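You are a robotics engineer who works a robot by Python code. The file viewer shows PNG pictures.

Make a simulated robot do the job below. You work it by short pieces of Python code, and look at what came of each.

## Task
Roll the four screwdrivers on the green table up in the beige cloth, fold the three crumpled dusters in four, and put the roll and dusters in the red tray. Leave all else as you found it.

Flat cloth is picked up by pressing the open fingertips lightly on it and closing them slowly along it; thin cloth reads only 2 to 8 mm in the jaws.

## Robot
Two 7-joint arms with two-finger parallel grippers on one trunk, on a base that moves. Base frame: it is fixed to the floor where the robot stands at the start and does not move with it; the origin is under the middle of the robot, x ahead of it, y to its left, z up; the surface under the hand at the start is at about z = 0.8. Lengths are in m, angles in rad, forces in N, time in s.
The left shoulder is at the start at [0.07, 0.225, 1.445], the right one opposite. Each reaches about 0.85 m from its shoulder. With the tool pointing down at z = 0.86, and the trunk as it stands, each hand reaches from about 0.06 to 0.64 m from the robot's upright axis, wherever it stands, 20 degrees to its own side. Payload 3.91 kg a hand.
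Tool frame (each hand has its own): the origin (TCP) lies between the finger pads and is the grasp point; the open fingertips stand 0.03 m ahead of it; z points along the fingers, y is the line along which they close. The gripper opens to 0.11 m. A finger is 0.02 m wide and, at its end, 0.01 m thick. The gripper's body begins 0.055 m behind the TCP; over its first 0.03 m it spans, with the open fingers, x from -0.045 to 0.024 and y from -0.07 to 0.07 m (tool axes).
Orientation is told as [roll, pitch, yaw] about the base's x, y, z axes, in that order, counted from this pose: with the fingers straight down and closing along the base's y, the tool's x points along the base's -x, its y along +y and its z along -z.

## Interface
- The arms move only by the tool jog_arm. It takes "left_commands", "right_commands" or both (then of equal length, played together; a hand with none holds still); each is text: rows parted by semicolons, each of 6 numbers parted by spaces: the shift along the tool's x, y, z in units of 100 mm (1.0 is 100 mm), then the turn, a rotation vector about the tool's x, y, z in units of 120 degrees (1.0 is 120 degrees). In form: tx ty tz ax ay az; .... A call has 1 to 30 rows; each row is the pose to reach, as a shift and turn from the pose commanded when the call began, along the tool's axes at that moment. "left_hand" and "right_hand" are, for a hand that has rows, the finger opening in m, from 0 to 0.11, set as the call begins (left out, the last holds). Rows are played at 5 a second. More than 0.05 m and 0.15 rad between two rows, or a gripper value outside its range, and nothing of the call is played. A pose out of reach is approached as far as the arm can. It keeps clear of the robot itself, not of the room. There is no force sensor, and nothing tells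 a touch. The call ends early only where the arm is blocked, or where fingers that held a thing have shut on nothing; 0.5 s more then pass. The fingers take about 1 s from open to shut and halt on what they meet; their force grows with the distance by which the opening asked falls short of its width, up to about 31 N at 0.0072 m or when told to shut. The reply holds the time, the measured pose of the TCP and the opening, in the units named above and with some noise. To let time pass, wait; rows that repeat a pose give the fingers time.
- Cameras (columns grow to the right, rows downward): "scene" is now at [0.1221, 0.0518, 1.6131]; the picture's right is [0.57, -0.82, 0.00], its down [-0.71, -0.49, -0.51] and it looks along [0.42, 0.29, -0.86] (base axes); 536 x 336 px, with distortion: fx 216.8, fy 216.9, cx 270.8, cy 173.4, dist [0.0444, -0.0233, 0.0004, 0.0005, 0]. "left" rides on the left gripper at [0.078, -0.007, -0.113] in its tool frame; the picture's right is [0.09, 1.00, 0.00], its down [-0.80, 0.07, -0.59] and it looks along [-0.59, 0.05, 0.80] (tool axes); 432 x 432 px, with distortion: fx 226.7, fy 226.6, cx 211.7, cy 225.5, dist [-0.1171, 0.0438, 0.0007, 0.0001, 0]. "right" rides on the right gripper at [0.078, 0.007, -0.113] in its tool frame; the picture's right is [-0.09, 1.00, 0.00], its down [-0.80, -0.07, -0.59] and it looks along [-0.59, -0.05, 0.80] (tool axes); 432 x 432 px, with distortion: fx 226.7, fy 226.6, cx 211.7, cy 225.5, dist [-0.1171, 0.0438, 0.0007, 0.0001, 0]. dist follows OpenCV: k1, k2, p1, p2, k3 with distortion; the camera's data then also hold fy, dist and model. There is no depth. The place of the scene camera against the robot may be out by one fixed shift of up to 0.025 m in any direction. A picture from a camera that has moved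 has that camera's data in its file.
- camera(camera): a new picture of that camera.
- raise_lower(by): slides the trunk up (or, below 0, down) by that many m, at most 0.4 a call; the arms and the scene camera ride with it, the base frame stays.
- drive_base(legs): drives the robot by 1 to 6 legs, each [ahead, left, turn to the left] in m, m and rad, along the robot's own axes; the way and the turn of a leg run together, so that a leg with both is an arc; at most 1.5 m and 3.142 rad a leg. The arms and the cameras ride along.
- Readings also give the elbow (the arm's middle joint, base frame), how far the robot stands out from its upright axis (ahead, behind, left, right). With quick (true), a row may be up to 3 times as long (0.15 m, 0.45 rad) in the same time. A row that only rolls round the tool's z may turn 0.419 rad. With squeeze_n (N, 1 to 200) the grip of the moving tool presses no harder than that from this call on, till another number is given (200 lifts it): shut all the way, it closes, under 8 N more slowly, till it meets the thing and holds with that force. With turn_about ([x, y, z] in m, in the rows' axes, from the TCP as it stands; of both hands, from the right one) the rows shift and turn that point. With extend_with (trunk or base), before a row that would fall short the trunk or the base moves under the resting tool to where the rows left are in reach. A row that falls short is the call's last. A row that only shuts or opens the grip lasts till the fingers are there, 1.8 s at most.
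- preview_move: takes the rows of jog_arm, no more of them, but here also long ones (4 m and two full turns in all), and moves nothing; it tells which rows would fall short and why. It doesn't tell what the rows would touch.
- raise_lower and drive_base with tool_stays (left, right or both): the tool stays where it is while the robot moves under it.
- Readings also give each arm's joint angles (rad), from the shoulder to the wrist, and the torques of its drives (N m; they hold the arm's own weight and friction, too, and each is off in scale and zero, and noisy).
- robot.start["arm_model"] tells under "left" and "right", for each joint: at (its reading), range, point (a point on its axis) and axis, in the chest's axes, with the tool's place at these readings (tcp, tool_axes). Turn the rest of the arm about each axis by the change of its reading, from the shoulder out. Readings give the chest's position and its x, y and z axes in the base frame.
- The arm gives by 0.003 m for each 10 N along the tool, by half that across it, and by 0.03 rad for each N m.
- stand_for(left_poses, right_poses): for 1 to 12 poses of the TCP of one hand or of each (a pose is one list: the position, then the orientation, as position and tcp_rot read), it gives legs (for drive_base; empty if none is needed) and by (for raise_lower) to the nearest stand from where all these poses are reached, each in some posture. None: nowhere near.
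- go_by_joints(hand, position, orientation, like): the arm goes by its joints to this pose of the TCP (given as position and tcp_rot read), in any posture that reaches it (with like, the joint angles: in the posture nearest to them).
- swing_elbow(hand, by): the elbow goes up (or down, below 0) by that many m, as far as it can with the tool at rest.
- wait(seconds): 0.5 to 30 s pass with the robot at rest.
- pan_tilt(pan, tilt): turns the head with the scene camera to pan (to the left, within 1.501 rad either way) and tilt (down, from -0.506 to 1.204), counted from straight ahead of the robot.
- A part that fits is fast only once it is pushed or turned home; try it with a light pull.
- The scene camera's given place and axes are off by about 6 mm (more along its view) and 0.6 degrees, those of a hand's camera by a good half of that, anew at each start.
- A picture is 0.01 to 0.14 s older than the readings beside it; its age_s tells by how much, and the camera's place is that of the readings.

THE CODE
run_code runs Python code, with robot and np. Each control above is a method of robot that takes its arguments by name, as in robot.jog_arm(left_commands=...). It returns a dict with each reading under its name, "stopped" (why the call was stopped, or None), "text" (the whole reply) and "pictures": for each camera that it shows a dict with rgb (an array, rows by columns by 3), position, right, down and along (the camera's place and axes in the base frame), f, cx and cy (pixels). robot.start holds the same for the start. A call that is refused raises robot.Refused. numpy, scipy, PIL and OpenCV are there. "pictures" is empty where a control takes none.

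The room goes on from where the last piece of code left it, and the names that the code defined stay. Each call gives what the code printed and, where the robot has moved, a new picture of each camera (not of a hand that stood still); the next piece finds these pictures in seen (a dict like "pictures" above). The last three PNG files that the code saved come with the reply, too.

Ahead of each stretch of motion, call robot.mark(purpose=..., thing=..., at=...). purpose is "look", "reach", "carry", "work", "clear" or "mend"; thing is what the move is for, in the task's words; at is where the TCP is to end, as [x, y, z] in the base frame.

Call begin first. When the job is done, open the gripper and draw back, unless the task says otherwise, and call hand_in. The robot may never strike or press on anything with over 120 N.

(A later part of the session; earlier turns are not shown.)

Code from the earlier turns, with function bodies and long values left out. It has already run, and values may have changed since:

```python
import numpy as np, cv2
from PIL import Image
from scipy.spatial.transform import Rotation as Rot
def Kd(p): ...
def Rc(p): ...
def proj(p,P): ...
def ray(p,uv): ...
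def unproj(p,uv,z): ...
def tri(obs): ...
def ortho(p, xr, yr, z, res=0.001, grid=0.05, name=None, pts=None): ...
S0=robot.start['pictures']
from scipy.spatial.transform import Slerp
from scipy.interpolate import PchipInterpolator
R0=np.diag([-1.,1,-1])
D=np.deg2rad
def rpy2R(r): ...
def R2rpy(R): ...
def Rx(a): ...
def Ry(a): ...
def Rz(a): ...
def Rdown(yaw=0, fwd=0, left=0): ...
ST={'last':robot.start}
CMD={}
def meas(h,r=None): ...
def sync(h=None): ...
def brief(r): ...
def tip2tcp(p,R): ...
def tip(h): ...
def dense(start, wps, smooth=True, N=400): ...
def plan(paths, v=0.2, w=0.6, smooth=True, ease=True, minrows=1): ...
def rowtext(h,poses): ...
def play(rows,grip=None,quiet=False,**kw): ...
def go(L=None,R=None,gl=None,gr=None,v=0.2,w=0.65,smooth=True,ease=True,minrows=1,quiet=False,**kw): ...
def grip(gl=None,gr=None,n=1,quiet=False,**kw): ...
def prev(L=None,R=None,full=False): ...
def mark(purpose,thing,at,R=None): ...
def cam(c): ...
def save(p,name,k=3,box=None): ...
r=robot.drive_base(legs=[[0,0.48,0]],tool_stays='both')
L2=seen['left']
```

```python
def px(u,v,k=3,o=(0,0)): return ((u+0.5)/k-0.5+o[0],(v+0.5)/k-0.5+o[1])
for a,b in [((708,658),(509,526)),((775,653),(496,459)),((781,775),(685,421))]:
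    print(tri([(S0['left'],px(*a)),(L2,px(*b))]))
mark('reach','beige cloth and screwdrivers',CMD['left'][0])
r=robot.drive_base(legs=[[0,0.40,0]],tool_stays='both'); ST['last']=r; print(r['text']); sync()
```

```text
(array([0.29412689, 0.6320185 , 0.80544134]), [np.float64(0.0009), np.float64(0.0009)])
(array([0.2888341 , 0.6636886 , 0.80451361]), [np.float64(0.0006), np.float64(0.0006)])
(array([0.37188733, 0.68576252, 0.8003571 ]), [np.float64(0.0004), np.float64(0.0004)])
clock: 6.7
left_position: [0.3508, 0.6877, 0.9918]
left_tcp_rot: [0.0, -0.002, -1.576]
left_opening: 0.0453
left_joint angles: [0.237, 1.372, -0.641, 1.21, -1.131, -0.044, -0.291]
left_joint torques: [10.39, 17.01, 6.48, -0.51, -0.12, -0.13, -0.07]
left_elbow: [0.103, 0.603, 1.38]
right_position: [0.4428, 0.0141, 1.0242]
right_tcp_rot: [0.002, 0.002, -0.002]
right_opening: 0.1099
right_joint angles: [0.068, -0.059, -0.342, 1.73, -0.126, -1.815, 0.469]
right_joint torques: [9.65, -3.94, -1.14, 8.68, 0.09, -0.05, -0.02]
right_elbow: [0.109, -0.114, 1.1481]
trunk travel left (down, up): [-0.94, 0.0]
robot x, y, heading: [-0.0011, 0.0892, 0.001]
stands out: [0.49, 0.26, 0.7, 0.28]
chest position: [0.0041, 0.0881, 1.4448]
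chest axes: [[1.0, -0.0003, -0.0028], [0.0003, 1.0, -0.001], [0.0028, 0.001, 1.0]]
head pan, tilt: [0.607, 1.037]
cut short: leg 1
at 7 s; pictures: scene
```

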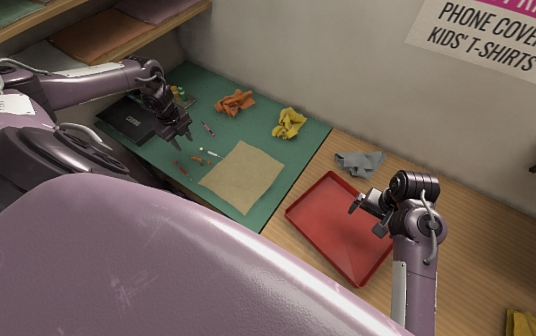

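```python
mark('reach','screwdrivers',(0.37,0.33,0.99))
go(L=[((0.37,0.33,0.96),Rdown(-90))],R=[((0.40,-0.18,0.99),Rdown(45))],v=0.22)
print(ST['last']['stands out'])
```

```text
t 8.9 stopped: None
  left [0.3526, 0.6249, 0.9922] [0.0, -0.2, -90.3] open 0.0453 err mm [-17.4, 294.9, 2.2] elbow [0.096, 0.606, 1.39] q [0.169, 1.415, -0.632, 1.461, -1.096, -0.103, -0.077]
  right [0.4355, -0.0087, 1.0243] [-0.1, 0.2, 5.0] open 0.1099 err mm [35.5, 171.3, 4.3] elbow [0.097, -0.093, 1.149] q [0.024, -0.141, -0.15, 1.761, -0.532, -1.843, 0.583]
[0.49, 0.26, 0.64, 0.28]
at 9 s; pictures: scene, right, left
```

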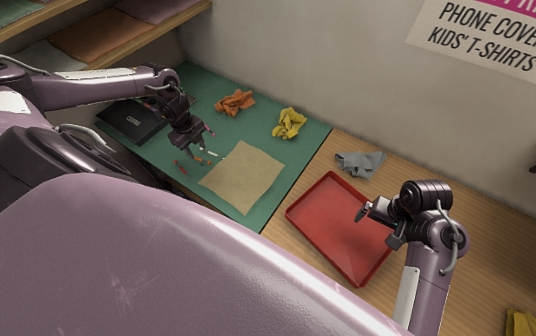

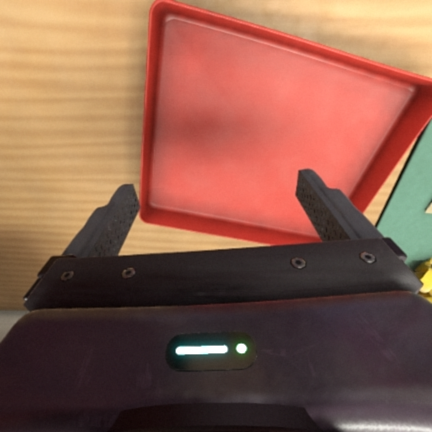

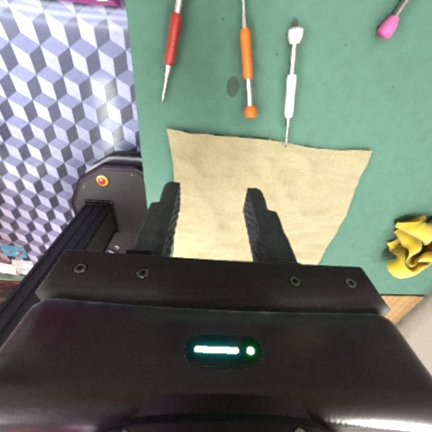

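```python
print(ST['last']['text'])
sync()
r=prev(L=[((0.37,0.33,0.96),Rdown(-90))])
r=prev(R=[((0.40,-0.18,0.99),Rdown(45))])
r=prev(R=[((0.40,-0.18,0.99),Rdown(0))])
r=prev(R=[((0.40,-0.18,0.93),Rdown(0))])
```

```text
clock: 8.9
left_position: [0.3526, 0.6249, 0.9922]
left_tcp_rot: [0.0, -0.003, -1.576]
left_opening: 0.0453
left_joint angles: [0.169, 1.415, -0.632, 1.461, -1.096, -0.103, -0.077]
left_joint torques: [9.8, 15.99, 7.52, -0.1, -0.15, -0.17, -0.11]
left_elbow: [0.096, 0.606, 1.39]
right_position: [0.4355, -0.0087, 1.0243]
right_tcp_rot: [-0.002, 0.004, 0.087]
right_opening: 0.1099
right_joint angles: [0.024, -0.141, -0.15, 1.761, -0.532, -1.843, 0.583]
right_joint torques: [9.17, -3.55, -1.95, 8.37, 0.06, -0.03, -0.03]
right_elbow: [0.097, -0.093, 1.149]
right hand out of reach, approached as far as the arm can: row 2 (row 2: the arm would meet the robot's body; short by 0.011 m and 0.052 rad)
left joints allow a turn about the tool's z of: [2.967, -3.316]
right joints allow a turn about the tool's z of: [3.491, 0.0]
trunk travel left (down, up): [-0.94, 0.0]
robot x, y, heading: [-0.0011, 0.0893, 0.001]
stands out: [0.49, 0.26, 0.64, 0.28]
chest position: [0.0038, 0.0898, 1.4446]
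chest axes: [[1.0, -0.0003, -0.0026], [0.0003, 1.0, -0.0022], [0.0026, 0.0022, 1.0]]
head pan, tilt: [0.607, 1.037]
every row is in reach
right hand would fall short: row 1 (row 1: the arm would meet the robot's body; short by 0.175 m and 0.698 rad; another posture of the arm reaches the last pose; with extend_with the robot looks for a place from which the rows are in reach)
right hand would fall short: row 1 (row 1: the arm would meet the robot's body; short by 0.175 m and 0.087 rad; another posture of the arm reaches the last pose; with extend_with the robot looks for a place from which the rows are in reach)
every row is in reach
at 9 s; pictures: scene
```

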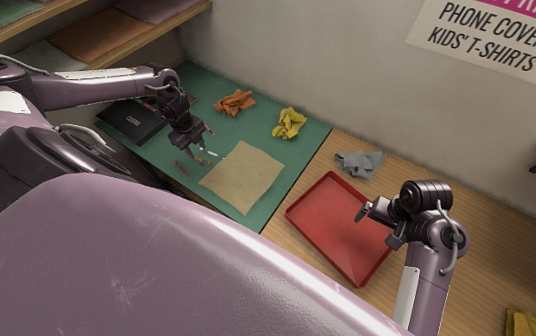

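```python
AM=robot.start['arm_model']
def fk(h,q,chest=None):
    m=AM[h]; R=np.eye(3); t=np.zeros(3); pts=[];axs=[]
    for i in range(7):
        a=np.array(m['axis'][i]); p=np.array(m['point'][i])
        pts.append(R@p+t); axs.append(R@a)
        Ri=Rot.from_rotvec(a/np.linalg.norm(a)*(q[i]-m['at'][i])).as_matrix()
        t=R@(p-Ri@p)+t; R=R@Ri
    c=np.zeros(3) if chest is None else np.array(chest)
    return R@np.array(m['tcp'])+t+c, R@np.array(m['tool_axes']).T, np.array(pts)+c, np.array(axs)
r=ST['last']
for h in ('left','right'):
    print(fk(h,r[h+'_joint angles'],r['chest position'])[0],r[h+'_position'])
    print(fk(h,np.zeros(7))[2].round(3), fk(h,np.zeros(7))[0].round(3), fk(h,np.zeros(7))[1].round(2), fk(h,np.zeros(7))[3].round(2))
def ik(h,p,R,chest,q0,ez=None,iters=80):
    q=np.array(q0,float); lim=np.array(AM[h]['range'])
    for _ in range(iters):
        x,Rm,pts,axs=fk(h,q,chest)
        e=np.r_[p-x,0.3*Rot.from_matrix(R@Rm.T).as_rotvec()]
        J=np.vstack([np.cross(axs,x-pts).T,0.3*axs.T])
        if ez is not None:
            Je=np.cross(axs,pts[3]-pts)[:,2]; Je[3:]=0
            J=np.vstack([J,0.2*Je]); e=np.r_[e,0.2*(ez-pts[3][2])]
        dq=J.T@np.linalg.solve(J@J.T+1e-4*np.eye(len(e)),e)
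        dq*=min(1,0.3/max(1e-9,np.abs(dq).max()))
        q=np.clip(q+dq,lim[:,0]+0.03,lim[:,1]-0.03)
        if np.abs(dq).max()<1e-4: break
    x,Rm,pts,axs=fk(h,q,chest)
    return q,np.linalg.norm(p-x),Rot.from_matrix(R@Rm.T).magnitude(),pts[3]
def bad(r):
    t=r['text']
    return bool(r['stopped']) or 'out of reach' in t or 'cut short' in t or 'short by' in t
def play(rows,grip=None,quiet=False,check=True,**kw):
    n=len(next(iter(rows.values()))); r=None
    if check and n>1:
        idx=np.unique(np.round(np.linspace(0,n-1,min(n,30))).astype(int))
        pr=robot.preview_move(**{h+'_commands':rowtext(h,[rows[h][i] for i in idx]) for h in rows})
        if 'every row is in reach' not in pr['text']: raise RuntimeError('preview (%d rows): '%len(idx)+pr['text'])
    k=int(np.ceil(n/30)); sz=int(np.ceil(n/k))
    for i in range(0,n,sz):
        a=dict(kw)
        for h in rows:
            a[h+'_commands']=rowtext(h,rows[h][i:i+sz])
            if grip and h in grip and i==0: a[h+'_hand']=float(grip[h])
        r=robot.jog_arm(**a); ST['last']=r
        for h in rows: CMD[h]=rows[h][i:i+sz][-1]
        if bad(r):
            brief(r); print([l for l in r['text'].split('\n') if not l.startswith(('left_','right_','chest','clock','head','stands','trunk','robot x'))])
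            for h in rows: sync(h)
            raise RuntimeError('stopped: '+str(r['stopped']))
    if not quiet: brief(r)
    return r
for cz in (1.445,1.35,1.28):
  for ez in (-0.25,-0.18,-0.1,-0.03):
    out=[]
    for (x,f) in ((0.36,50),(0.42,0),(0.42,-50)):
        Rm=Rdown(-90,f); q,e,a,el=ik('left',tip2tcp((x,0.06,0.81),Rm),Rm,(0,0,cz),[0.2,0.6,-0.6,1.4,-0.5,-0.8,-0.5],cz+ez)
        out.append((q.round(1).tolist(),round(e,3),round(a,2),el.round(2).tolist()))
    print(cz,ez); [print('    ',o) for o in out]
```

```text
[0.35050136 0.62333409 0.99638863] [0.3526, 0.6249, 0.9922]
[[ 0.066  0.151  0.001]
 [ 0.066  0.221  0.001]
 [ 0.067  0.221 -0.089]
 [ 0.087  0.222 -0.299]
 [ 0.068  0.223 -0.584]
 [ 0.068  0.223 -0.659]
 [ 0.068  0.223 -0.714]] [ 0.069  0.223 -0.849] [[-1.  0.  0.]
 [ 0.  1.  0.]
 [-0.  0. -1.]] [[ 0. -1. -0.]
 [ 1. -0.  0.]
 [-0. -0.  1.]
 [-0. -1. -0.]
 [ 1.  0.  0.]
 [-0. -1. -0.]
 [-0. -0.  1.]]
[ 0.43406059 -0.01102122  1.02614988] [0.4355, -0.0087, 1.0243]
[[ 0.066 -0.159 -0.   ]
 [ 0.066 -0.229 -0.   ]
 [ 0.067 -0.229 -0.09 ]
 [ 0.087 -0.228 -0.3  ]
 [ 0.068 -0.227 -0.585]
 [ 0.068 -0.227 -0.66 ]
 [ 0.068 -0.227 -0.715]] [ 0.069 -0.227 -0.85 ] [[-1. -0.  0.]
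 [-0.  1.  0.]
 [-0.  0. -1.]] [[ 0. -1. -0.]
 [-1.  0. -0.]
 [ 0.  0. -1.]
 [ 0. -1. -0.]
 [-1. -0. -0.]
 [ 0. -1. -0.]
 [ 0.  0. -1.]]
1.445 -0.25
     ([0.6, 0.3, -2.3, 1.3, 0.9, -1.1, -0.1], np.float64(0.0), 0.0, [0.22, 0.29, 1.19])
     ([0.5, 0.2, -1.0, 1.0, -1.0, -0.9, 0.2], np.float64(0.0), 0.0, [0.22, 0.27, 1.19])
     ([0.7, -0.2, 0.1, 0.1, -0.1, -1.6, -1.2], np.float64(0.057), 0.12, [0.28, 0.16, 1.24])
1.445 -0.18
     ([1.0, -0.0, -2.5, 1.4, -0.3, -1.3, 1.4], np.float64(0.052), 0.13, [0.31, 0.2, 1.26])
     ([0.9, 0.2, -1.8, 1.0, -0.9, -0.4, 0.8], np.float64(0.0), 0.0, [0.3, 0.27, 1.26])
     ([0.8, -0.2, 0.0, 0.1, 0.1, -1.6, -1.4], np.float64(0.057), 0.11, [0.28, 0.15, 1.25])
1.445 -0.1
     ([1.2, -0.4, -2.5, 1.4, -1.0, -0.8, 2.6], np.float64(0.118), 0.71, [0.31, 0.1, 1.32])
     ([1.3, -0.0, -2.5, 1.1, -0.6, 0.1, 1.4], np.float64(0.013), 0.03, [0.35, 0.2, 1.34])
     ([0.9, -0.2, 0.0, 0.1, 0.1, -1.6, -1.4], np.float64(0.061), 0.23, [0.3, 0.15, 1.27])
1.445 -0.03
     ([1.4, -0.4, -2.5, 1.5, -0.8, -0.6, 3.0], np.float64(0.165), 1.09, [0.34, 0.1, 1.39])
     ([1.5, -0.2, -2.5, 1.3, -0.2, 0.2, 1.7], np.float64(0.206), 0.37, [0.36, 0.15, 1.41])
     ([1.0, -0.2, -2.5, 0.2, -0.2, 1.6, 1.6], np.float64(0.156), 0.55, [0.3, 0.14, 1.27])
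1.35 -0.25
     ([0.5, 0.5, -2.0, 1.6, 1.3, -1.0, -0.8], np.float64(0.0), 0.0, [0.18, 0.34, 1.1])
     ([0.5, 0.2, -0.8, 1.3, -1.4, -1.1, 0.6], np.float64(0.004), 0.03, [0.22, 0.28, 1.1])
     ([0.8, -0.3, -0.0, 0.2, 0.2, -1.9, -1.5], np.float64(0.012), 0.04, [0.29, 0.14, 1.16])
1.35 -0.18
     ([1.0, 0.2, -2.5, 1.7, 1.1, -1.4, -0.1], np.float64(0.019), 0.05, [0.3, 0.28, 1.17])
     ([0.9, 0.4, -1.4, 1.3, -1.3, -0.6, 0.8], np.float64(0.0), 0.0, [0.29, 0.31, 1.17])
     ([0.9, -0.2, 0.1, 0.1, -0.1, -1.8, -1.2], np.float64(0.011), 0.04, [0.3, 0.15, 1.17])
1.35 -0.1
     ([1.2, 0.2, -2.5, 1.8, -0.3, -1.4, 1.2], np.float64(0.001), 0.0, [0.33, 0.26, 1.22])
     ([1.2, 0.3, -2.0, 1.4, -1.0, -0.2, 1.1], np.float64(0.0), 0.0, [0.34, 0.29, 1.25])
     ([1.1, -0.2, 0.1, 0.1, 0.0, -1.7, -1.3], np.float64(0.147), 0.38, [0.34, 0.16, 1.24])
1.35 -0.03
     ([1.2, 0.2, -2.5, 1.8, -0.3, -1.4, 1.2], np.float64(0.003), 0.01, [0.33, 0.26, 1.22])
     ([1.5, 0.1, -2.4, 1.5, -0.7, 0.0, 1.4], np.float64(0.0), 0.0, [0.36, 0.24, 1.32])
     ([1.2, -0.2, -2.5, 0.5, 0.0, 1.6, 1.8], np.float64(0.156), 0.49, [0.34, 0.15, 1.23])
1.28 -0.25
     ([0.4, 0.5, -1.9, 1.9, 1.4, -1.0, -1.2], np.float64(0.014), 0.08, [0.17, 0.35, 1.03])
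     ([0.2, -0.4, 0.2, 1.5, -1.4, -2.0, -0.1], np.float64(0.038), 0.21, [0.13, 0.12, 1.01])
     ([0.6, -0.3, -0.0, 0.7, 0.0, -2.0, -1.3], np.float64(0.037), 0.2, [0.25, 0.14, 1.06])
1.28 -0.18
     ([1.2, 0.1, -2.5, 1.9, 1.4, -1.6, -0.4], np.float64(0.078), 0.1, [0.34, 0.24, 1.15])
     ([0.9, 0.4, -1.2, 1.5, -1.4, -0.7, 1.0], np.float64(0.033), 0.15, [0.29, 0.31, 1.1])
     ([0.9, -0.2, 0.4, 0.2, -0.8, -2.0, -0.5], np.float64(0.03), 0.16, [0.3, 0.16, 1.1])
1.28 -0.1
     ([1.3, 0.3, -2.5, 2.0, 0.3, -1.5, 0.6], np.float64(0.0), 0.0, [0.34, 0.3, 1.18])
     ([1.2, 0.4, -1.7, 1.6, -1.3, -0.3, 1.1], np.float64(0.0), 0.0, [0.33, 0.32, 1.18])
     ([1.1, -0.1, 0.3, 0.1, -1.0, -1.9, -0.4], np.float64(0.129), 0.36, [0.35, 0.19, 1.17])
1.28 -0.03
     ([1.3, 0.3, -2.5, 2.0, 0.2, -1.5, 0.7], np.float64(0.002), 0.01, [0.34, 0.3, 1.18])
     ([1.5, 0.3, -2.1, 1.6, -1.0, -0.1, 1.3], np.float64(0.0), 0.0, [0.36, 0.3, 1.25])
     ([1.5, -0.2, -2.5, 0.8, -0.3, 1.6, 1.6], np.float64(0.157), 0.4, [0.36, 0.15, 1.24])
at 9 s; pictures: none, as the robot has not moved
```

```python
mark('reach','beige cloth',(0.40,-0.18,1.0))
r=robot.swing_elbow(hand='right',by=0.10); ST['last']=r; brief(r); sync()
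mark('reach','screwdrivers',(0.37,0.33,0.99))
go(L=[((0.37,0.33,0.96),Rdown(-90))],R=[((0.38,-0.17,0.95),Rdown(45))],v=0.22)
print(ST['last']['stands out'])
```

```text
t 9.3 stopped: None
  left [0.3529, 0.6246, 0.9922] [0.0, -0.2, -90.3] open 0.0453 err mm [0.3, -0.3, 0.0] elbow [0.096, 0.606, 1.39] q [0.169, 1.414, -0.632, 1.463, -1.096, -0.103, -0.077]
  right [0.4358, -0.0089, 1.0244] [-0.1, 0.2, 5.0] open 0.1099 err mm [0.3, -0.2, 0.1] elbow [0.097, -0.093, 1.149] q [0.024, -0.141, -0.15, 1.761, -0.531, -1.843, 0.583]
Traceback (most recent call last):
  File "code11", line 5, in <module>
    go(L=[((0.37,0.33,0.96),Rdown(-90))],R=[((0.38,-0.17,0.95),Rdown(45))],v=0.22)
    ~~^^^^^^^^^^^^^^^^^^^^^^^^^^^^^^^^^^^^^^^^^^^^^^^^^^^^^^^^^^^^^^^^^^^^^^^^^^^^
  File "code4", line 85, in go
    return play(plan(paths,v,w,smooth,ease,minrows),g,quiet,**kw)
  File "code10", line 39, in play
    if 'every row is in reach' not in pr['text']: raise RuntimeError('preview (%d rows): '%len(idx)+pr['text'])
                                                  ^^^^^^^^^^^^^^^^^^^^^^^^^^^^^^^^^^^^^^^^^^^^^^^^^^^^^^^^^^^^^
RuntimeError: preview (8 rows): right hand would fall short: row 1, 2, 3, 4, 5, 6, 7, 8 (row 1: the arm would meet the robot's body; short by 0.012 m and 0.052 rad; another posture of the arm reaches the last pose; with extend_with the robot looks for a place from which the rows are in reach)
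at 9 s; pictures: scene
```

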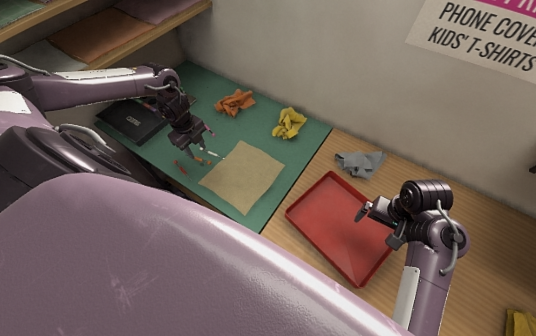

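```python
LIM=np.array(AM['left']['range'])
def rotm(ax,a):
    a=np.asarray(a,float); return Rot.from_rotvec((a.reshape(-1,1)*np.array(ax,float))).as_matrix().reshape(a.shape+(3,3))
def allik(h,p,R,chest,n7=61,margin=0.03):
    sg=1 if h=='left' else -1
    S=np.array(chest)+[0.0665,0.222 if sg>0 else -0.228,0]
    G=R@R0.T; W=p-0.19*R[:,2]
    q7=np.linspace(-2.97,2.97,n7); q6=np.linspace(-2.0,2.0,201)
    F6=G@rotm((0,0,1),-q7); F5=F6[:,None]@rotm((0,-1,0),-q6)[None]
    C5=W+F5[...,2]*0.075
    v=np.einsum('abji,abj->abi',F5,S-C5)
    t5=np.arctan(v[...,1]/v[...,2]); F4=F5@rotm((1,0,0),-t5)
    E=C5+F4@np.array([0.02,0,0.285]); f=np.linalg.norm(E-S,axis=-1)-np.hypot(0.3,0.02)
    out=[]
    for i,j in zip(*np.where((f[:,:-1]*f[:,1:]<0)&(np.abs(np.diff(t5,axis=1))<0.5))):
        j=j if abs(f[i,j])<abs(f[i,j+1]) else j+1
        u=F4[i,j].T@(S-E[i,j]); q4=np.arctan2(u[0],u[2])-np.arctan2(-0.02,0.3)
        F3=F4[i,j]@rotm((0,-1,0),-q4)
        a,b,c=Rot.from_matrix(F3).as_euler('YXZ')
        for (a,b,c) in ((a,b,c),(a+np.pi,np.pi-b,c+np.pi)):
            wr=lambda x:(x+np.pi)%(2*np.pi)-np.pi
            q=np.array([wr(-a),wr(sg*b),wr(sg*c),q4,sg*t5[i,j],q6[j],q7[i]])
            m=np.minimum(q-LIM[:,0],LIM[:,1]-q).min()
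            if m>margin: out.append((q,E[i,j],m))
    return out
r=ST['last']
for h in ('left','right'):
    s=allik(h,*meas(h),r['chest position'])
    print(h,r[h+'_joint angles'])
    for q,E,m in s[::2]: print('  ',q.round(2),E.round(2),round(m,2),np.linalg.norm(fk(h,q,r['chest position'])[0]-meas(h)[0]).round(3))
```

```text
left [0.169, 1.414, -0.632, 1.463, -1.096, -0.103, -0.077]
   [ 0.08  0.2   0.62  1.51  0.76 -1.74 -2.97] [0.11 0.38 1.16] 0.03 0.003
   [ 0.08  0.16  0.7   1.54  0.49 -1.72 -2.77] [0.11 0.37 1.15] 0.23 0.002
   [ 0.08  0.12  0.77  1.57  0.22 -1.72 -2.57] [0.11 0.36 1.15] 0.29 0.003
   [ 0.1   0.1   0.85  1.57 -0.05 -1.72 -2.38] [0.11 0.36 1.15] 0.29 0.004
   [ 0.13  0.09  0.92  1.56 -0.33 -1.72 -2.18] [0.12 0.35 1.15] 0.29 0.003
   [ 0.17  0.09  1.    1.54 -0.6  -1.74 -1.98] [0.13 0.36 1.15] 0.27 0.005
   [ 0.21  0.11  1.06  1.48 -0.86 -1.74 -1.78] [0.14 0.36 1.16] 0.27 0.002
   [ 0.27  0.12  1.13  1.43 -1.12 -1.78 -1.58] [0.16 0.37 1.16] 0.23 0.003
   [ 0.34  0.14  1.21  1.36 -1.39 -1.84 -1.39] [0.18 0.37 1.17] 0.07 0.003
   [-0.07  1.26 -0.2   1.4  -1.25 -0.26 -0.2 ] [0.08 0.6  1.35] 0.22 0.003
   [ 0.99  1.46 -1.57  1.46 -0.98  0.    0.  ] [0.12 0.61 1.41] 0.48 0.003
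   [-1.12  1.84  0.28  1.51 -0.72  0.16  0.2 ] [0.15 0.6  1.46] 0.03 0.003
   [-1.03  2.04 -0.04  1.55 -0.46  0.26  0.4 ] [0.2  0.58 1.5 ] 0.12 0.003
   [-1.06  2.23 -0.22  1.58 -0.19  0.3   0.59] [0.24 0.55 1.52] 0.09 0.003
   [1.82 0.47 2.53 1.55 0.5  0.24 1.09] [0.33 0.46 1.49] 0.04 0.002
   [1.67 0.32 2.35 1.51 0.76 0.14 1.29] [0.35 0.42 1.46] 0.21 0.003
   [ 1.47  0.18  2.12  1.46  1.03 -0.04  1.48] [0.36 0.38 1.41] 0.44 0.003
   [ 1.22  0.07  1.83  1.38  1.28 -0.3   1.68] [0.35 0.35 1.34] 0.18 0.003
   [ 0.12  0.33  0.45  1.37  1.34 -1.82  2.87] [0.12 0.42 1.17] 0.12 0.003
right [0.024, -0.141, -0.15, 1.761, -0.531, -1.843, 0.583]
   [ 1.84  0.18 -2.5   1.73 -0.68  0.14 -2.97] [ 0.36 -0.18  1.51] 0.03 0.001
   [ 1.61  0.38 -2.16  1.68 -1.   -0.02 -2.77] [ 0.36 -0.23  1.45] 0.23 0.001
   [ 1.24  0.5  -1.65  1.61 -1.35 -0.3  -2.57] [ 0.33 -0.26  1.35] 0.12 0.001
   [ 0.08 -0.29  0.04  1.68 -1.02 -1.92 -0.89] [ 0.11 -0.05  1.16] 0.09 0.002
   [ 0.04 -0.19 -0.09  1.73 -0.7  -1.86 -0.69] [ 0.1  -0.08  1.15] 0.15 0.001
   [ 0.03 -0.11 -0.2   1.76 -0.39 -1.84 -0.5 ] [ 0.1  -0.1   1.14] 0.17 0.004
   [ 0.04 -0.03 -0.32  1.77 -0.07 -1.82 -0.3 ] [ 0.1  -0.12  1.15] 0.19 0.001
   [ 0.07  0.03 -0.43  1.76  0.24 -1.82 -0.1 ] [ 0.11 -0.14  1.15] 0.19 0.002
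   [ 0.12  0.09 -0.54  1.74  0.56 -1.84  0.1 ] [ 0.12 -0.16  1.15] 0.17 0.001
   [ 0.2   0.15 -0.66  1.7   0.87 -1.88  0.3 ] [ 0.14 -0.17  1.16] 0.13 0.001
   [ 0.31  0.2  -0.82  1.64  1.2  -1.96  0.5 ] [ 0.17 -0.18  1.17] 0.05 0.001
at 9 s; pictures: none, as the robot has not moved
```

```python
_allik=allik
def allik(h,p,R,chest,n7=61,margin=0.03):
    out=_allik(h,p,R,chest,n7,margin)
    if h=='right':
        for q,E,m in out: q[6]=-q[6]
    return out
def best(h,tp,R,chest):
    s=allik(h,tip2tcp(tp,R),R,chest,n7=41)
    s=[x for x in s if x[0][0]>-0.9 and x[0][2]<0.3]
    if not s: return '   --   '
    q,E,m=max(s,key=lambda x:x[2])
    return 'm%.2f z%.2f'%(m,E[2])
for cz in (1.445,1.36):
    print('chest',cz,'two-hand pitch about y (fwd tilt 55,30,0,-30,-45,-55)')
    for x in (0.33,0.38,0.43,0.48,0.55):
        print(x,[best('left',(x,0.06,0.81),Rdown(-90,f),(0,0,cz)) for f in (55,30,0,-30,-45,-55)])
    print('one hand in front of its shoulder, pitch about y')
    for x in (0.33,0.38,0.43,0.48,0.55):
        print(x,[best('left',(x,0.2,0.81),Rdown(-90,f),(0,0,cz)) for f in (55,30,0,-30,-45,-55)])
    print('roll about x (55..-55)')
    for y in (0.0,0.1,0.2,0.3):
        print(y,[best('left',(0.44,y,0.81),Rdown(0,0,f),(0,0,cz)) for f in (55,30,0,-30,-55)])
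```

```text
chest 1.445 two-hand pitch about y (fwd tilt 55,30,0,-30,-45,-55)
0.33 ['m0.55 z1.16', 'm0.91 z1.18', 'm0.67 z1.15', 'm0.30 z1.28', 'm0.17 z1.20', '   --   ']
0.38 ['m0.60 z1.15', 'm0.90 z1.19', 'm0.61 z1.16', 'm0.26 z1.20', '   --   ', '   --   ']
0.43 ['m0.62 z1.15', 'm0.85 z1.20', 'm0.57 z1.28', '   --   ', '   --   ', '   --   ']
0.48 ['m0.66 z1.18', 'm0.79 z1.20', 'm0.50 z1.22', '   --   ', '   --   ', '   --   ']
0.55 ['m0.57 z1.19', 'm0.66 z1.22', 'm0.23 z1.23', '   --   ', '   --   ', '   --   ']
one hand in front of its shoulder, pitch about y
0.33 ['m0.69 z1.19', 'm0.84 z1.23', 'm0.72 z1.16', 'm0.33 z1.29', 'm0.30 z1.20', '   --   ']
0.38 ['m0.79 z1.18', 'm0.92 z1.25', 'm0.68 z1.16', 'm0.43 z1.19', '   --   ', '   --   ']
0.43 ['m0.88 z1.17', 'm1.03 z1.22', 'm0.66 z1.16', 'm0.39 z1.20', '   --   ', '   --   ']
0.48 ['m0.89 z1.17', 'm1.09 z1.23', 'm0.64 z1.17', '   --   ', '   --   ', '   --   ']
0.55 ['m0.89 z1.20', 'm0.98 z1.23', 'm0.52 z1.21', '   --   ', '   --   ', '   --   ']
roll about x (55..-55)
0.0 ['   --   ', '   --   ', 'm0.43 z1.21', 'm0.73 z1.23', 'm0.66 z1.23']
0.1 ['   --   ', 'm0.38 z1.18', 'm0.60 z1.17', 'm0.81 z1.25', 'm0.64 z1.24']
0.2 ['   --   ', 'm0.62 z1.19', 'm0.65 z1.17', 'm0.79 z1.28', 'm0.45 z1.24']
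0.3 ['m0.51 z1.18', 'm0.71 z1.19', 'm0.66 z1.16', 'm0.77 z1.29', '   --   ']
chest 1.36 two-hand pitch about y (fwd tilt 55,30,0,-30,-45,-55)
0.33 ['m0.56 z1.10', 'm0.67 z1.09', 'm0.49 z1.06', 'm0.29 z1.25', 'm0.06 z1.22', '   --   ']
0.38 ['m0.62 z1.08', 'm0.75 z1.08', 'm0.47 z1.25', 'm0.25 z1.25', 'm0.10 z1.15', '   --   ']
0.43 ['m0.60 z1.07', 'm0.84 z1.17', 'm0.41 z1.24', 'm0.23 z1.15', '   --   ', '   --   ']
0.48 ['m0.66 z1.07', 'm0.92 z1.14', 'm0.49 z1.27', 'm0.19 z1.17', '   --   ', '   --   ']
0.55 ['m0.80 z1.13', 'm0.81 z1.17', 'm0.41 z1.15', '   --   ', '   --   ', '   --   ']
one hand in front of its shoulder, pitch about y
0.33 ['m0.66 z1.14', 'm0.52 z1.19', 'm0.56 z1.26', 'm0.31 z1.28', 'm0.16 z1.24', '   --   ']
0.38 ['m0.74 z1.13', 'm0.60 z1.10', 'm0.55 z1.27', 'm0.30 z1.27', '   --   ', 'm0.05 z1.15']
0.43 ['m0.83 z1.11', 'm0.71 z1.23', 'm0.44 z1.06', 'm0.22 z1.25', 'm0.15 z1.16', '   --   ']
0.48 ['m0.91 z1.11', 'm0.84 z1.20', 'm0.50 z1.27', 'm0.29 z1.15', '   --   ', '   --   ']
0.55 ['m1.01 z1.11', 'm1.05 z1.15', 'm0.53 z1.11', '   --   ', '   --   ', '   --   ']
roll about x (55..-55)
0.0 ['   --   ', 'm0.21 z1.11', 'm0.36 z1.08', 'm0.75 z1.20', 'm0.92 z1.18']
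0.1 ['m0.17 z1.12', 'm0.25 z1.09', 'm0.43 z1.07', 'm0.72 z1.21', 'm0.94 z1.19']
0.2 ['m0.11 z1.14', 'm0.29 z1.09', 'm0.52 z1.27', 'm0.68 z1.23', 'm0.83 z1.21']
0.3 ['m0.19 z1.12', 'm0.39 z1.09', 'm0.48 z1.26', 'm0.67 z1.25', 'm0.70 z1.22']
at 9 s; pictures: none, as the robot has not moved
```

```python
mark('reach','screwdrivers',(0.36,0.38,1.02))
r=go(L=[((0.36,0.38,0.99),Rdown(-90))],v=0.22)
print(r['stands out'])
assert r['left_elbow'][1]+0.34<0.93
mark('reach','screwdrivers',(0.36,0.72,1.02))
r=robot.drive_base(legs=[[0,0.34,0]]); ST['last']=r; print(r['text']); sync()
Rm=Rdown(90)
for q,E,m in allik('right',tip2tcp((0.42,0.2,0.99),Rm),Rm,r['chest position']): print(q.round(2),E.round(2),round(m,2))
```

```text
t 11.8 stopped: None
  left [0.3599, 0.3803, 1.0191] [0.1, -0.1, -89.8] open 0.0453 err mm [-0.1, 0.3, -0.9] elbow [0.153, 0.577, 1.33] q [0.541, 1.136, -0.922, 1.953, -1.396, -0.469, 0.642]
  right [0.4359, -0.0087, 1.0244] [-0.1, 0.2, 5.0] open 0.1099 err mm [0.1, 0.2, 0.0] elbow [0.097, -0.093, 1.148] q [0.024, -0.141, -0.154, 1.761, -0.531, -1.845, 0.585]
[0.49, 0.26, 0.57, 0.28]
clock: 18.6
left_position: [0.3596, 0.7135, 1.0191]
left_tcp_rot: [0.002, -0.002, -1.566]
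left_opening: 0.0453
left_joint angles: [0.541, 1.136, -0.922, 1.953, -1.396, -0.469, 0.642]
left_joint torques: [12.16, 8.67, 6.48, 3.23, -0.11, -0.13, -0.06]
left_elbow: [0.153, 0.91, 1.33]
right_position: [0.436, 0.3242, 1.0245]
right_tcp_rot: [-0.002, 0.004, 0.089]
right_opening: 0.1099
right_joint angles: [0.024, -0.143, -0.152, 1.763, -0.531, -1.845, 0.583]
right_joint torques: [8.74, -4.03, -1.61, 8.73, 0.01, -0.01, -0.05]
right_elbow: [0.097, 0.24, 1.148]
trunk travel left (down, up): [-0.939, 0.001]
robot x, y, heading: [-0.0013, 0.4207, -0.0]
stands out: [0.49, 0.26, 0.57, 0.28]
chest position: [0.0044, 0.4217, 1.4441]
chest axes: [[1.0, 0.0008, -0.003], [-0.0008, 1.0, -0.0015], [0.003, 0.0015, 1.0]]
head pan, tilt: [0.607, 1.037]
stopped in leg 1: the robot was blocked (the scanner: something stands in an arm's way); the commanded pose is now the measured one
[ 1.75  0.68 -2.4   1.85 -0.85 -0.04  1.09] [0.31 0.01 1.47] 0.17
[ 1.59  0.79 -2.15  1.82 -1.01 -0.12  0.99] [ 0.29 -0.01  1.44] 0.41
[ 1.29  0.87 -1.75  1.79 -1.22 -0.26  0.89] [ 0.27 -0.02  1.38] 0.25
[ 0.95  0.87 -1.3   1.75 -1.41 -0.42  0.79] [ 0.24 -0.02  1.33] 0.05
[ 0.08 -0.33  0.44  1.8  -1.14 -1.94 -0.89] [0.11 0.28 1.16] 0.07
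[ 0.03 -0.28  0.35  1.83 -0.97 -1.9  -0.99] [0.1  0.27 1.15] 0.11
[-0.01 -0.21  0.27  1.85 -0.78 -1.86 -1.09] [0.09 0.25 1.15] 0.15
[-0.04 -0.17  0.2   1.87 -0.61 -1.84 -1.19] [0.08 0.24 1.15] 0.17
[-0.06 -0.12  0.14  1.88 -0.44 -1.82 -1.29] [0.07 0.23 1.15] 0.19
[-0.08 -0.08  0.08  1.89 -0.28 -1.82 -1.39] [0.07 0.21 1.14] 0.19
[-0.08 -0.03  0.02  1.9  -0.11 -1.82 -1.48] [0.07 0.2  1.14] 0.19
[-0.08  0.02 -0.04  1.9   0.05 -1.82 -1.58] [0.07 0.19 1.14] 0.19
[-0.08  0.06 -0.1   1.9   0.22 -1.82 -1.68] [0.07 0.18 1.14] 0.19
[-0.06  0.1  -0.15  1.88  0.38 -1.82 -1.78] [0.07 0.17 1.15] 0.19
[-0.04  0.15 -0.22  1.88  0.56 -1.84 -1.88] [0.08 0.15 1.14] 0.17
[-0.01  0.2  -0.29  1.86  0.73 -1.86 -1.98] [0.09 0.14 1.15] 0.15
[ 0.02  0.25 -0.35  1.84  0.89 -1.88 -2.08] [0.1  0.13 1.15] 0.13
[ 0.07  0.31 -0.44  1.81  1.07 -1.92 -2.18] [0.11 0.11 1.16] 0.09
at 19 s; pictures: scene, right, left
```

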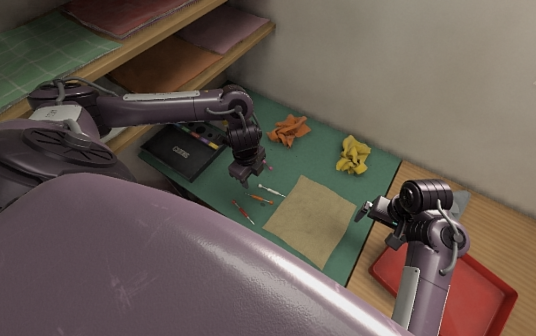

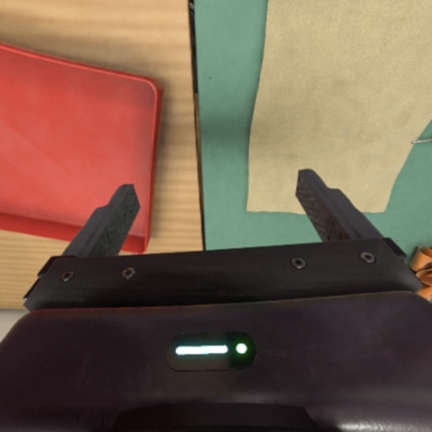

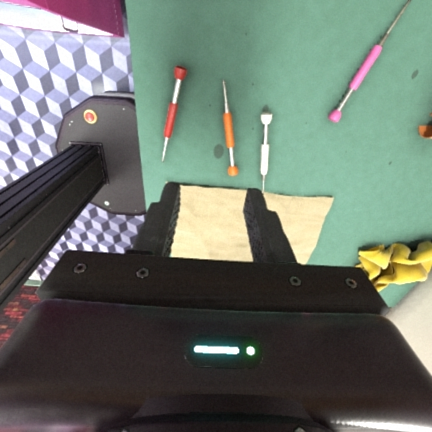

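```python
S1=dict(seen)
save(S1['scene'],'a.png',4,(0,0,300,220))
save(S0['scene'],'b.png',4,(0,0,300,220))
ortho(S1['left'],(0.24,0.64),(0.5,0.9),0.806,res=0.0004,grid=0.02,name='c.png')
```

```text
at 19 s; pictures: a.png, b.png, c.png
```

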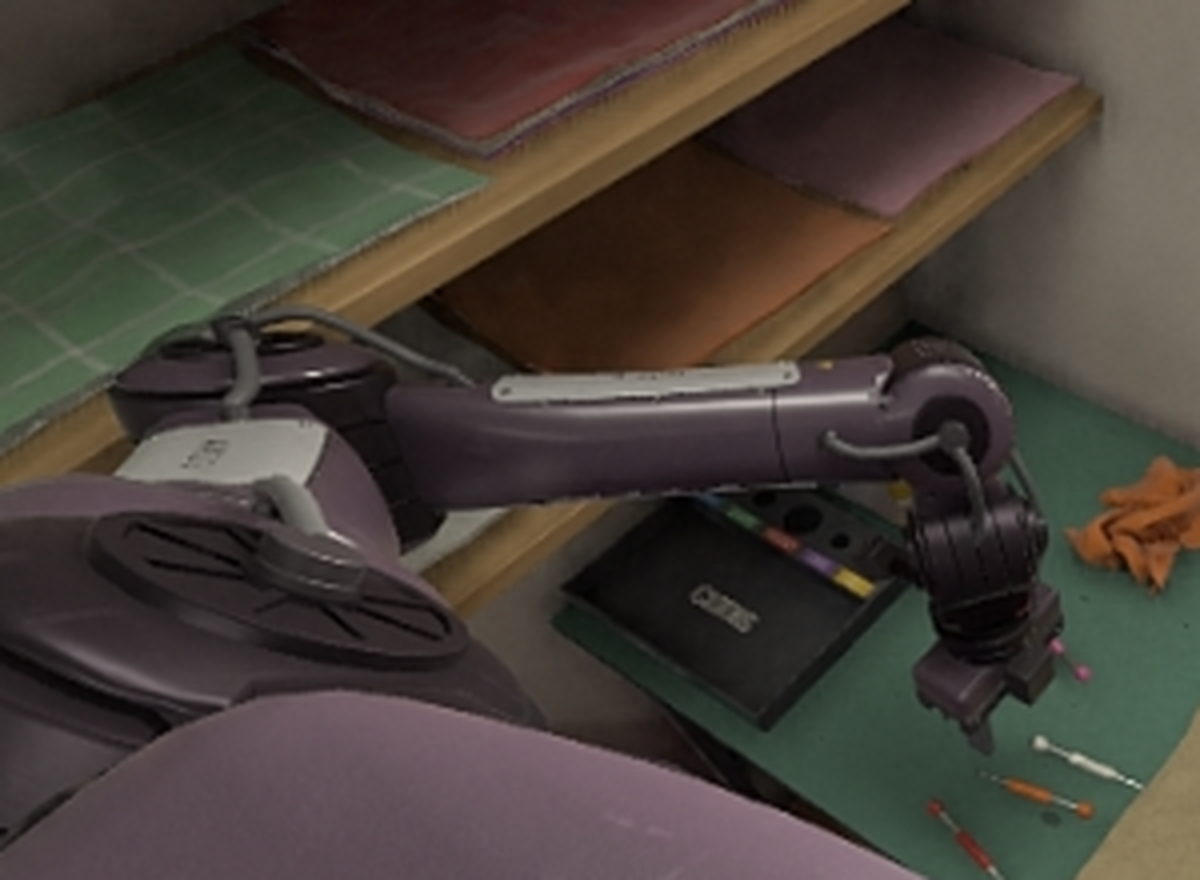

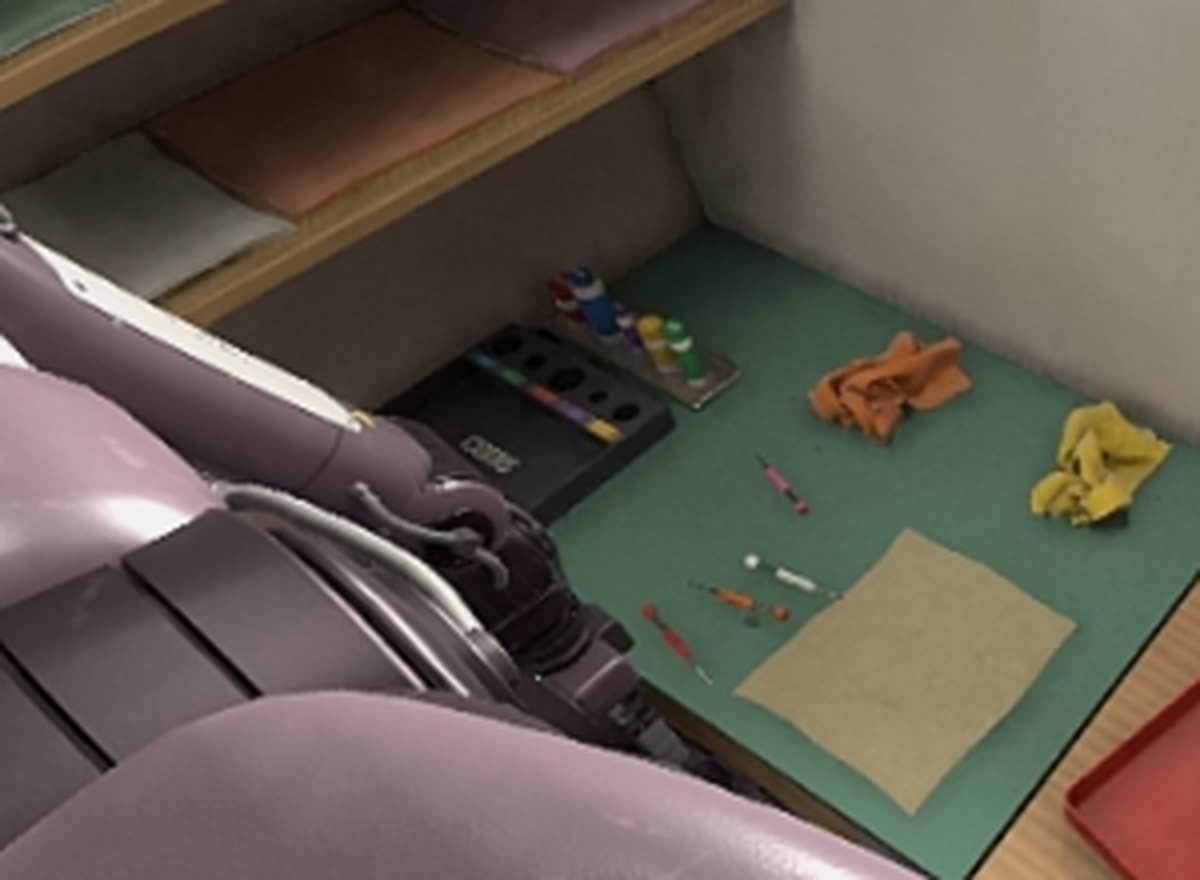

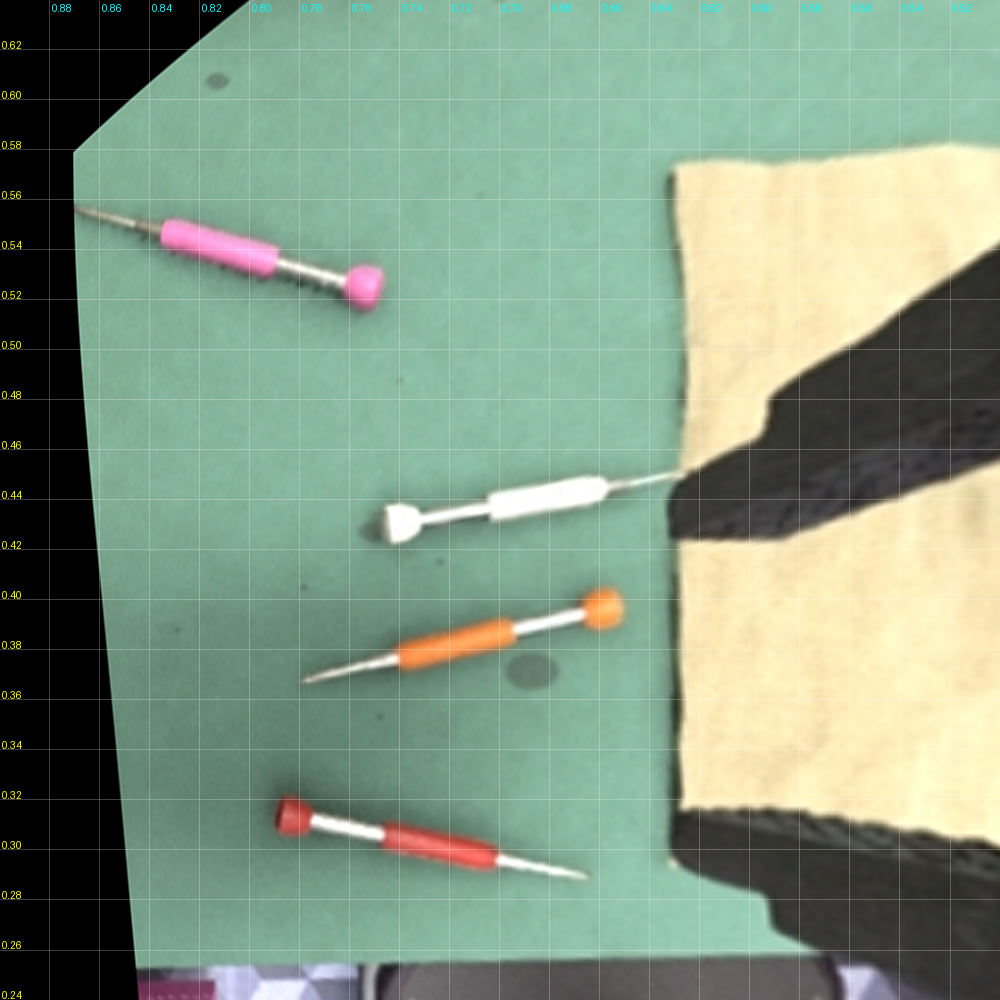

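```python
A,B=S1['scene'],S0['scene']
print('pink corner',tri([(A,px(890,218,4)),(B,px(568,72,4))]))
def edge(pa,pb):
    # line along x: intersect in the y-z plane
    M=[];b=[]
    for p,uv in [(A,px(*u,4)) for u in pa]+[(B,px(*u,4)) for u in pb]:
        v=ray(p,uv)[0]; n=np.array([v[2],-v[1]]);n/=np.linalg.norm(n); M.append(n); b.append(n@p['position'][1:])
    return np.linalg.lstsq(np.array(M),np.array(b),rcond=None)[0]
print('lower shelf bottom front edge',edge([(1098,116),(470,615),(850,312)],[(790,4),(205,326),(500,163)]))
print('upper shelf bottom front edge',edge([(908,5),(380,318),(600,188)],[(2,110),(228,2)]))
for nm,tp,yaw in (('red',(0.304,0.735,0.802),-100),('orange',(0.384,0.71,0.802),-77),('white',(0.44,0.69,0.802),-80),('pink',(0.538,0.80,0.802),-104),('place',(0.5,0.505,0.81),-90),('mid',(0.4,0.65,0.87),-90)):
    Rm=Rdown(yaw)
    s=[x for x in allik('left',tip2tcp(tp,Rm),Rm,ST['last']['chest position']) if x[0][0]>-0.9 and x[0][2]<0.5]
    print(nm,[(round(x[1][1],2),round(x[1][2],2),round(x[2],2)) for x in s[::2]].__repr__().replace('np.float64',''))
```

```text
pink corner (array([0.62918862, 1.02565969, 1.17102461]), [np.float64(0.0), np.float64(0.0)])
lower shelf bottom front edge [0.99392029 1.14702432]
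upper shelf bottom front edge [0.99837733 1.31730632]
red [((0.56), (1.16), (0.08)), ((0.57), (1.16), (0.14)), ((0.59), (1.16), (0.2)), ((0.61), (1.16), (0.26)), ((0.63), (1.16), (0.32)), ((0.64), (1.15), (0.38)), ((0.66), (1.16), (0.45)), ((0.69), (1.16), (0.54)), ((0.71), (1.16), (0.63)), ((0.74), (1.17), (0.66)), ((0.78), (1.18), (0.61)), ((0.81), (1.2), (0.58)), ((0.85), (1.22), (0.59)), ((0.87), (1.25), (0.63)), ((0.89), (1.28), (0.72)), ((0.89), (1.31), (0.83)), ((0.87), (1.34), (0.36))]
orange [((0.56), (1.16), (0.08)), ((0.57), (1.15), (0.14)), ((0.59), (1.15), (0.2)), ((0.61), (1.14), (0.26)), ((0.62), (1.14), (0.31)), ((0.64), (1.14), (0.37)), ((0.65), (1.14), (0.42)), ((0.67), (1.15), (0.48)), ((0.69), (1.15), (0.54)), ((0.71), (1.15), (0.61)), ((0.73), (1.16), (0.69)), ((0.76), (1.17), (0.59)), ((0.78), (1.18), (0.53)), ((0.81), (1.2), (0.49)), ((0.83), (1.22), (0.51)), ((0.85), (1.25), (0.57)), ((0.85), (1.29), (0.67)), ((0.84), (1.32), (0.55)), ((0.82), (1.34), (0.2))]
white [((0.57), (1.17), (0.11)), ((0.58), (1.16), (0.18)), ((0.6), (1.15), (0.23)), ((0.61), (1.15), (0.29)), ((0.63), (1.15), (0.34)), ((0.64), (1.14), (0.39)), ((0.66), (1.14), (0.44)), ((0.67), (1.15), (0.5)), ((0.69), (1.15), (0.55)), ((0.71), (1.16), (0.62)), ((0.73), (1.16), (0.7)), ((0.75), (1.17), (0.59)), ((0.77), (1.19), (0.52)), ((0.79), (1.21), (0.49)), ((0.81), (1.23), (0.49)), ((0.82), (1.26), (0.54)), ((0.81), (1.29), (0.64)), ((0.8), (1.32), (0.49)), ((0.78), (1.34), (0.19))]
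pink [((0.68), (1.22), (0.39)), ((0.69), (1.21), (0.47)), ((0.7), (1.2), (0.49)), ((0.71), (1.21), (0.45)), ((0.72), (1.21), (0.41)), ((0.73), (1.22), (0.36)), ((0.74), (1.25), (0.14)), ((0.73), (1.28), (0.1))]
place [((0.54), (1.19), (0.03)), ((0.55), (1.18), (0.1)), ((0.57), (1.17), (0.16)), ((0.58), (1.17), (0.22)), ((0.6), (1.17), (0.27)), ((0.61), (1.17), (0.32)), ((0.62), (1.17), (0.36)), ((0.63), (1.18), (0.4)), ((0.65), (1.18), (0.44)), ((0.65), (1.19), (0.47)), ((0.66), (1.21), (0.5)), ((0.66), (1.22), (0.51)), ((0.66), (1.24), (0.49)), ((0.65), (1.26), (0.48)), ((0.65), (1.27), (0.47)), ((0.64), (1.29), (0.45)), ((0.63), (1.31), (0.26))]
mid [((0.56), (1.16), (0.03)), ((0.58), (1.15), (0.19)), ((0.6), (1.15), (0.26)), ((0.61), (1.14), (0.31)), ((0.62), (1.14), (0.34)), ((0.63), (1.15), (0.36)), ((0.64), (1.14), (0.38)), ((0.64), (1.14), (0.4)), ((0.65), (1.14), (0.41)), ((0.66), (1.15), (0.44)), ((0.66), (1.14), (0.46)), ((0.67), (1.14), (0.49)), ((0.69), (1.15), (0.42)), ((0.71), (1.15), (0.28)), ((0.73), (1.16), (0.18)), ((0.77), (1.18), (0.15)), ((0.81), (1.21), (0.2)), ((0.84), (1.25), (0.3)), ((0.85), (1.31), (0.46)), ((0.83), (1.35), (0.51)), ((0.8), (1.4), (0.12))]
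at 19 s; pictures: none, as the robot has not moved
```

```python
def chest(): return np.array(ST['last']['chest position'])
def elbow_ok(rows,lim=0.905):
    worst=0
    for p,Rm in rows:
        s=[x for x in allik('left',p,Rm,chest(),n7=31) if x[0][0]>-0.9 and x[0][2]<0.5]
        if s: worst=max(worst,max(x[1][1] for x in s))
    return worst
rows=plan({'left':[((0.384,0.715,0.845),Rdown(-77))]})['left']
print([round(elbow_ok([x]),3) for x in rows])
Rm=Rdown(90); tp=(0.46,0.24,0.97)
s=[x for x in allik('right',tip2tcp(tp,Rm),Rm,chest()) if x[0][2]<-0.9]
q1=max(s,key=lambda x:x[2])[0]; print(q1.round(2))
q0=np.array(ST['last']['right_joint angles'])
for t in np.linspace(0,1,7):
    x,Rr,pts,_=fk('right',q0+(q1-q0)*t,chest()); print(x.round(2),pts[3].round(2),Rr[:,2].round(2))
```

```text
[np.float64(0.907), np.float64(0.899), np.float64(0.891), np.float64(0.876), np.float64(0.873)]
[ 1.49  0.61 -2.08  1.6  -1.02 -0.08  0.99]
[0.43 0.32 1.03] [0.1  0.24 1.15] [ 0.  0. -1.]
[0.51 0.42 1.1 ] [0.17 0.21 1.16] [ 0.41  0.11 -0.9 ]
[0.52 0.51 1.14] [0.23 0.18 1.19] [ 0.57  0.3  -0.77]
[0.49 0.55 1.12] [0.28 0.14 1.24] [ 0.51  0.43 -0.74]
[0.47 0.5  1.06] [0.32 0.11 1.29] [ 0.37  0.4  -0.84]
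[0.47 0.39 1.01] [0.33 0.07 1.35] [ 0.2   0.22 -0.95]
[0.46 0.24 1.  ] [0.33 0.04 1.41] [ 0.  0. -1.]
at 19 s; pictures: none, as the robot has not moved
```

```python
mark('reach','beige cloth',tip2tcp(tp,Rm))
r=robot.go_by_joints(hand='right',position=tip2tcp(tp,Rm).tolist(),orientation=R2rpy(Rm).tolist(),like=q1.tolist()); ST['last']=r; sync(); brief(r)
print([l for l in r['text'].split('\n') if not l.startswith(('left_','right_','chest','clock','head','stands','trunk','robot x'))])
mark('reach','orange screwdriver',(0.384,0.716,0.865))
go(L=[((0.384,0.716,0.835),Rdown(-78))],gl=0.036)
L3=cam('left'); save(L3,'a.png')
ortho(L3,(0.28,0.48),(0.6,0.82),0.806,res=0.0002,grid=0.01,name='b.png')
```

```text
t 23.1 stopped: None
  left [0.3597, 0.7131, 1.0192] [0.1, -0.1, -89.7] open 0.0453 err mm [0.0, 0.0, 0.0] elbow [0.152, 0.911, 1.331] q [0.538, 1.14, -0.922, 1.957, -1.393, -0.469, 0.641]
  right [0.4594, 0.2399, 0.9993] [0.0, 0.0, 90.0] open 0.1099 err mm [0.0, 0.0, 0.0] elbow [0.32, 0.031, 1.407] q [1.457, 0.637, -2.023, 1.621, -1.054, -0.119, 0.974]
[]
t 25.4 stopped: None
  left [0.3846, 0.7168, 0.8652] [0.1, 0.1, -78.0] open 0.0363 err mm [0.6, 0.8, 0.2] elbow [0.17, 0.866, 1.268] q [0.473, 0.888, -1.1, 1.443, -0.981, -0.534, 0.433]
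  right [0.4593, 0.2398, 0.9993] [0.0, 0.0, 90.0] open 0.1099 err mm [-0.1, -0.1, 0.0] elbow [0.32, 0.031, 1.407] q [1.459, 0.637, -2.023, 1.621, -1.054, -0.119, 0.976]
at 25 s; pictures: scene, right, left, a.png, b.png
```

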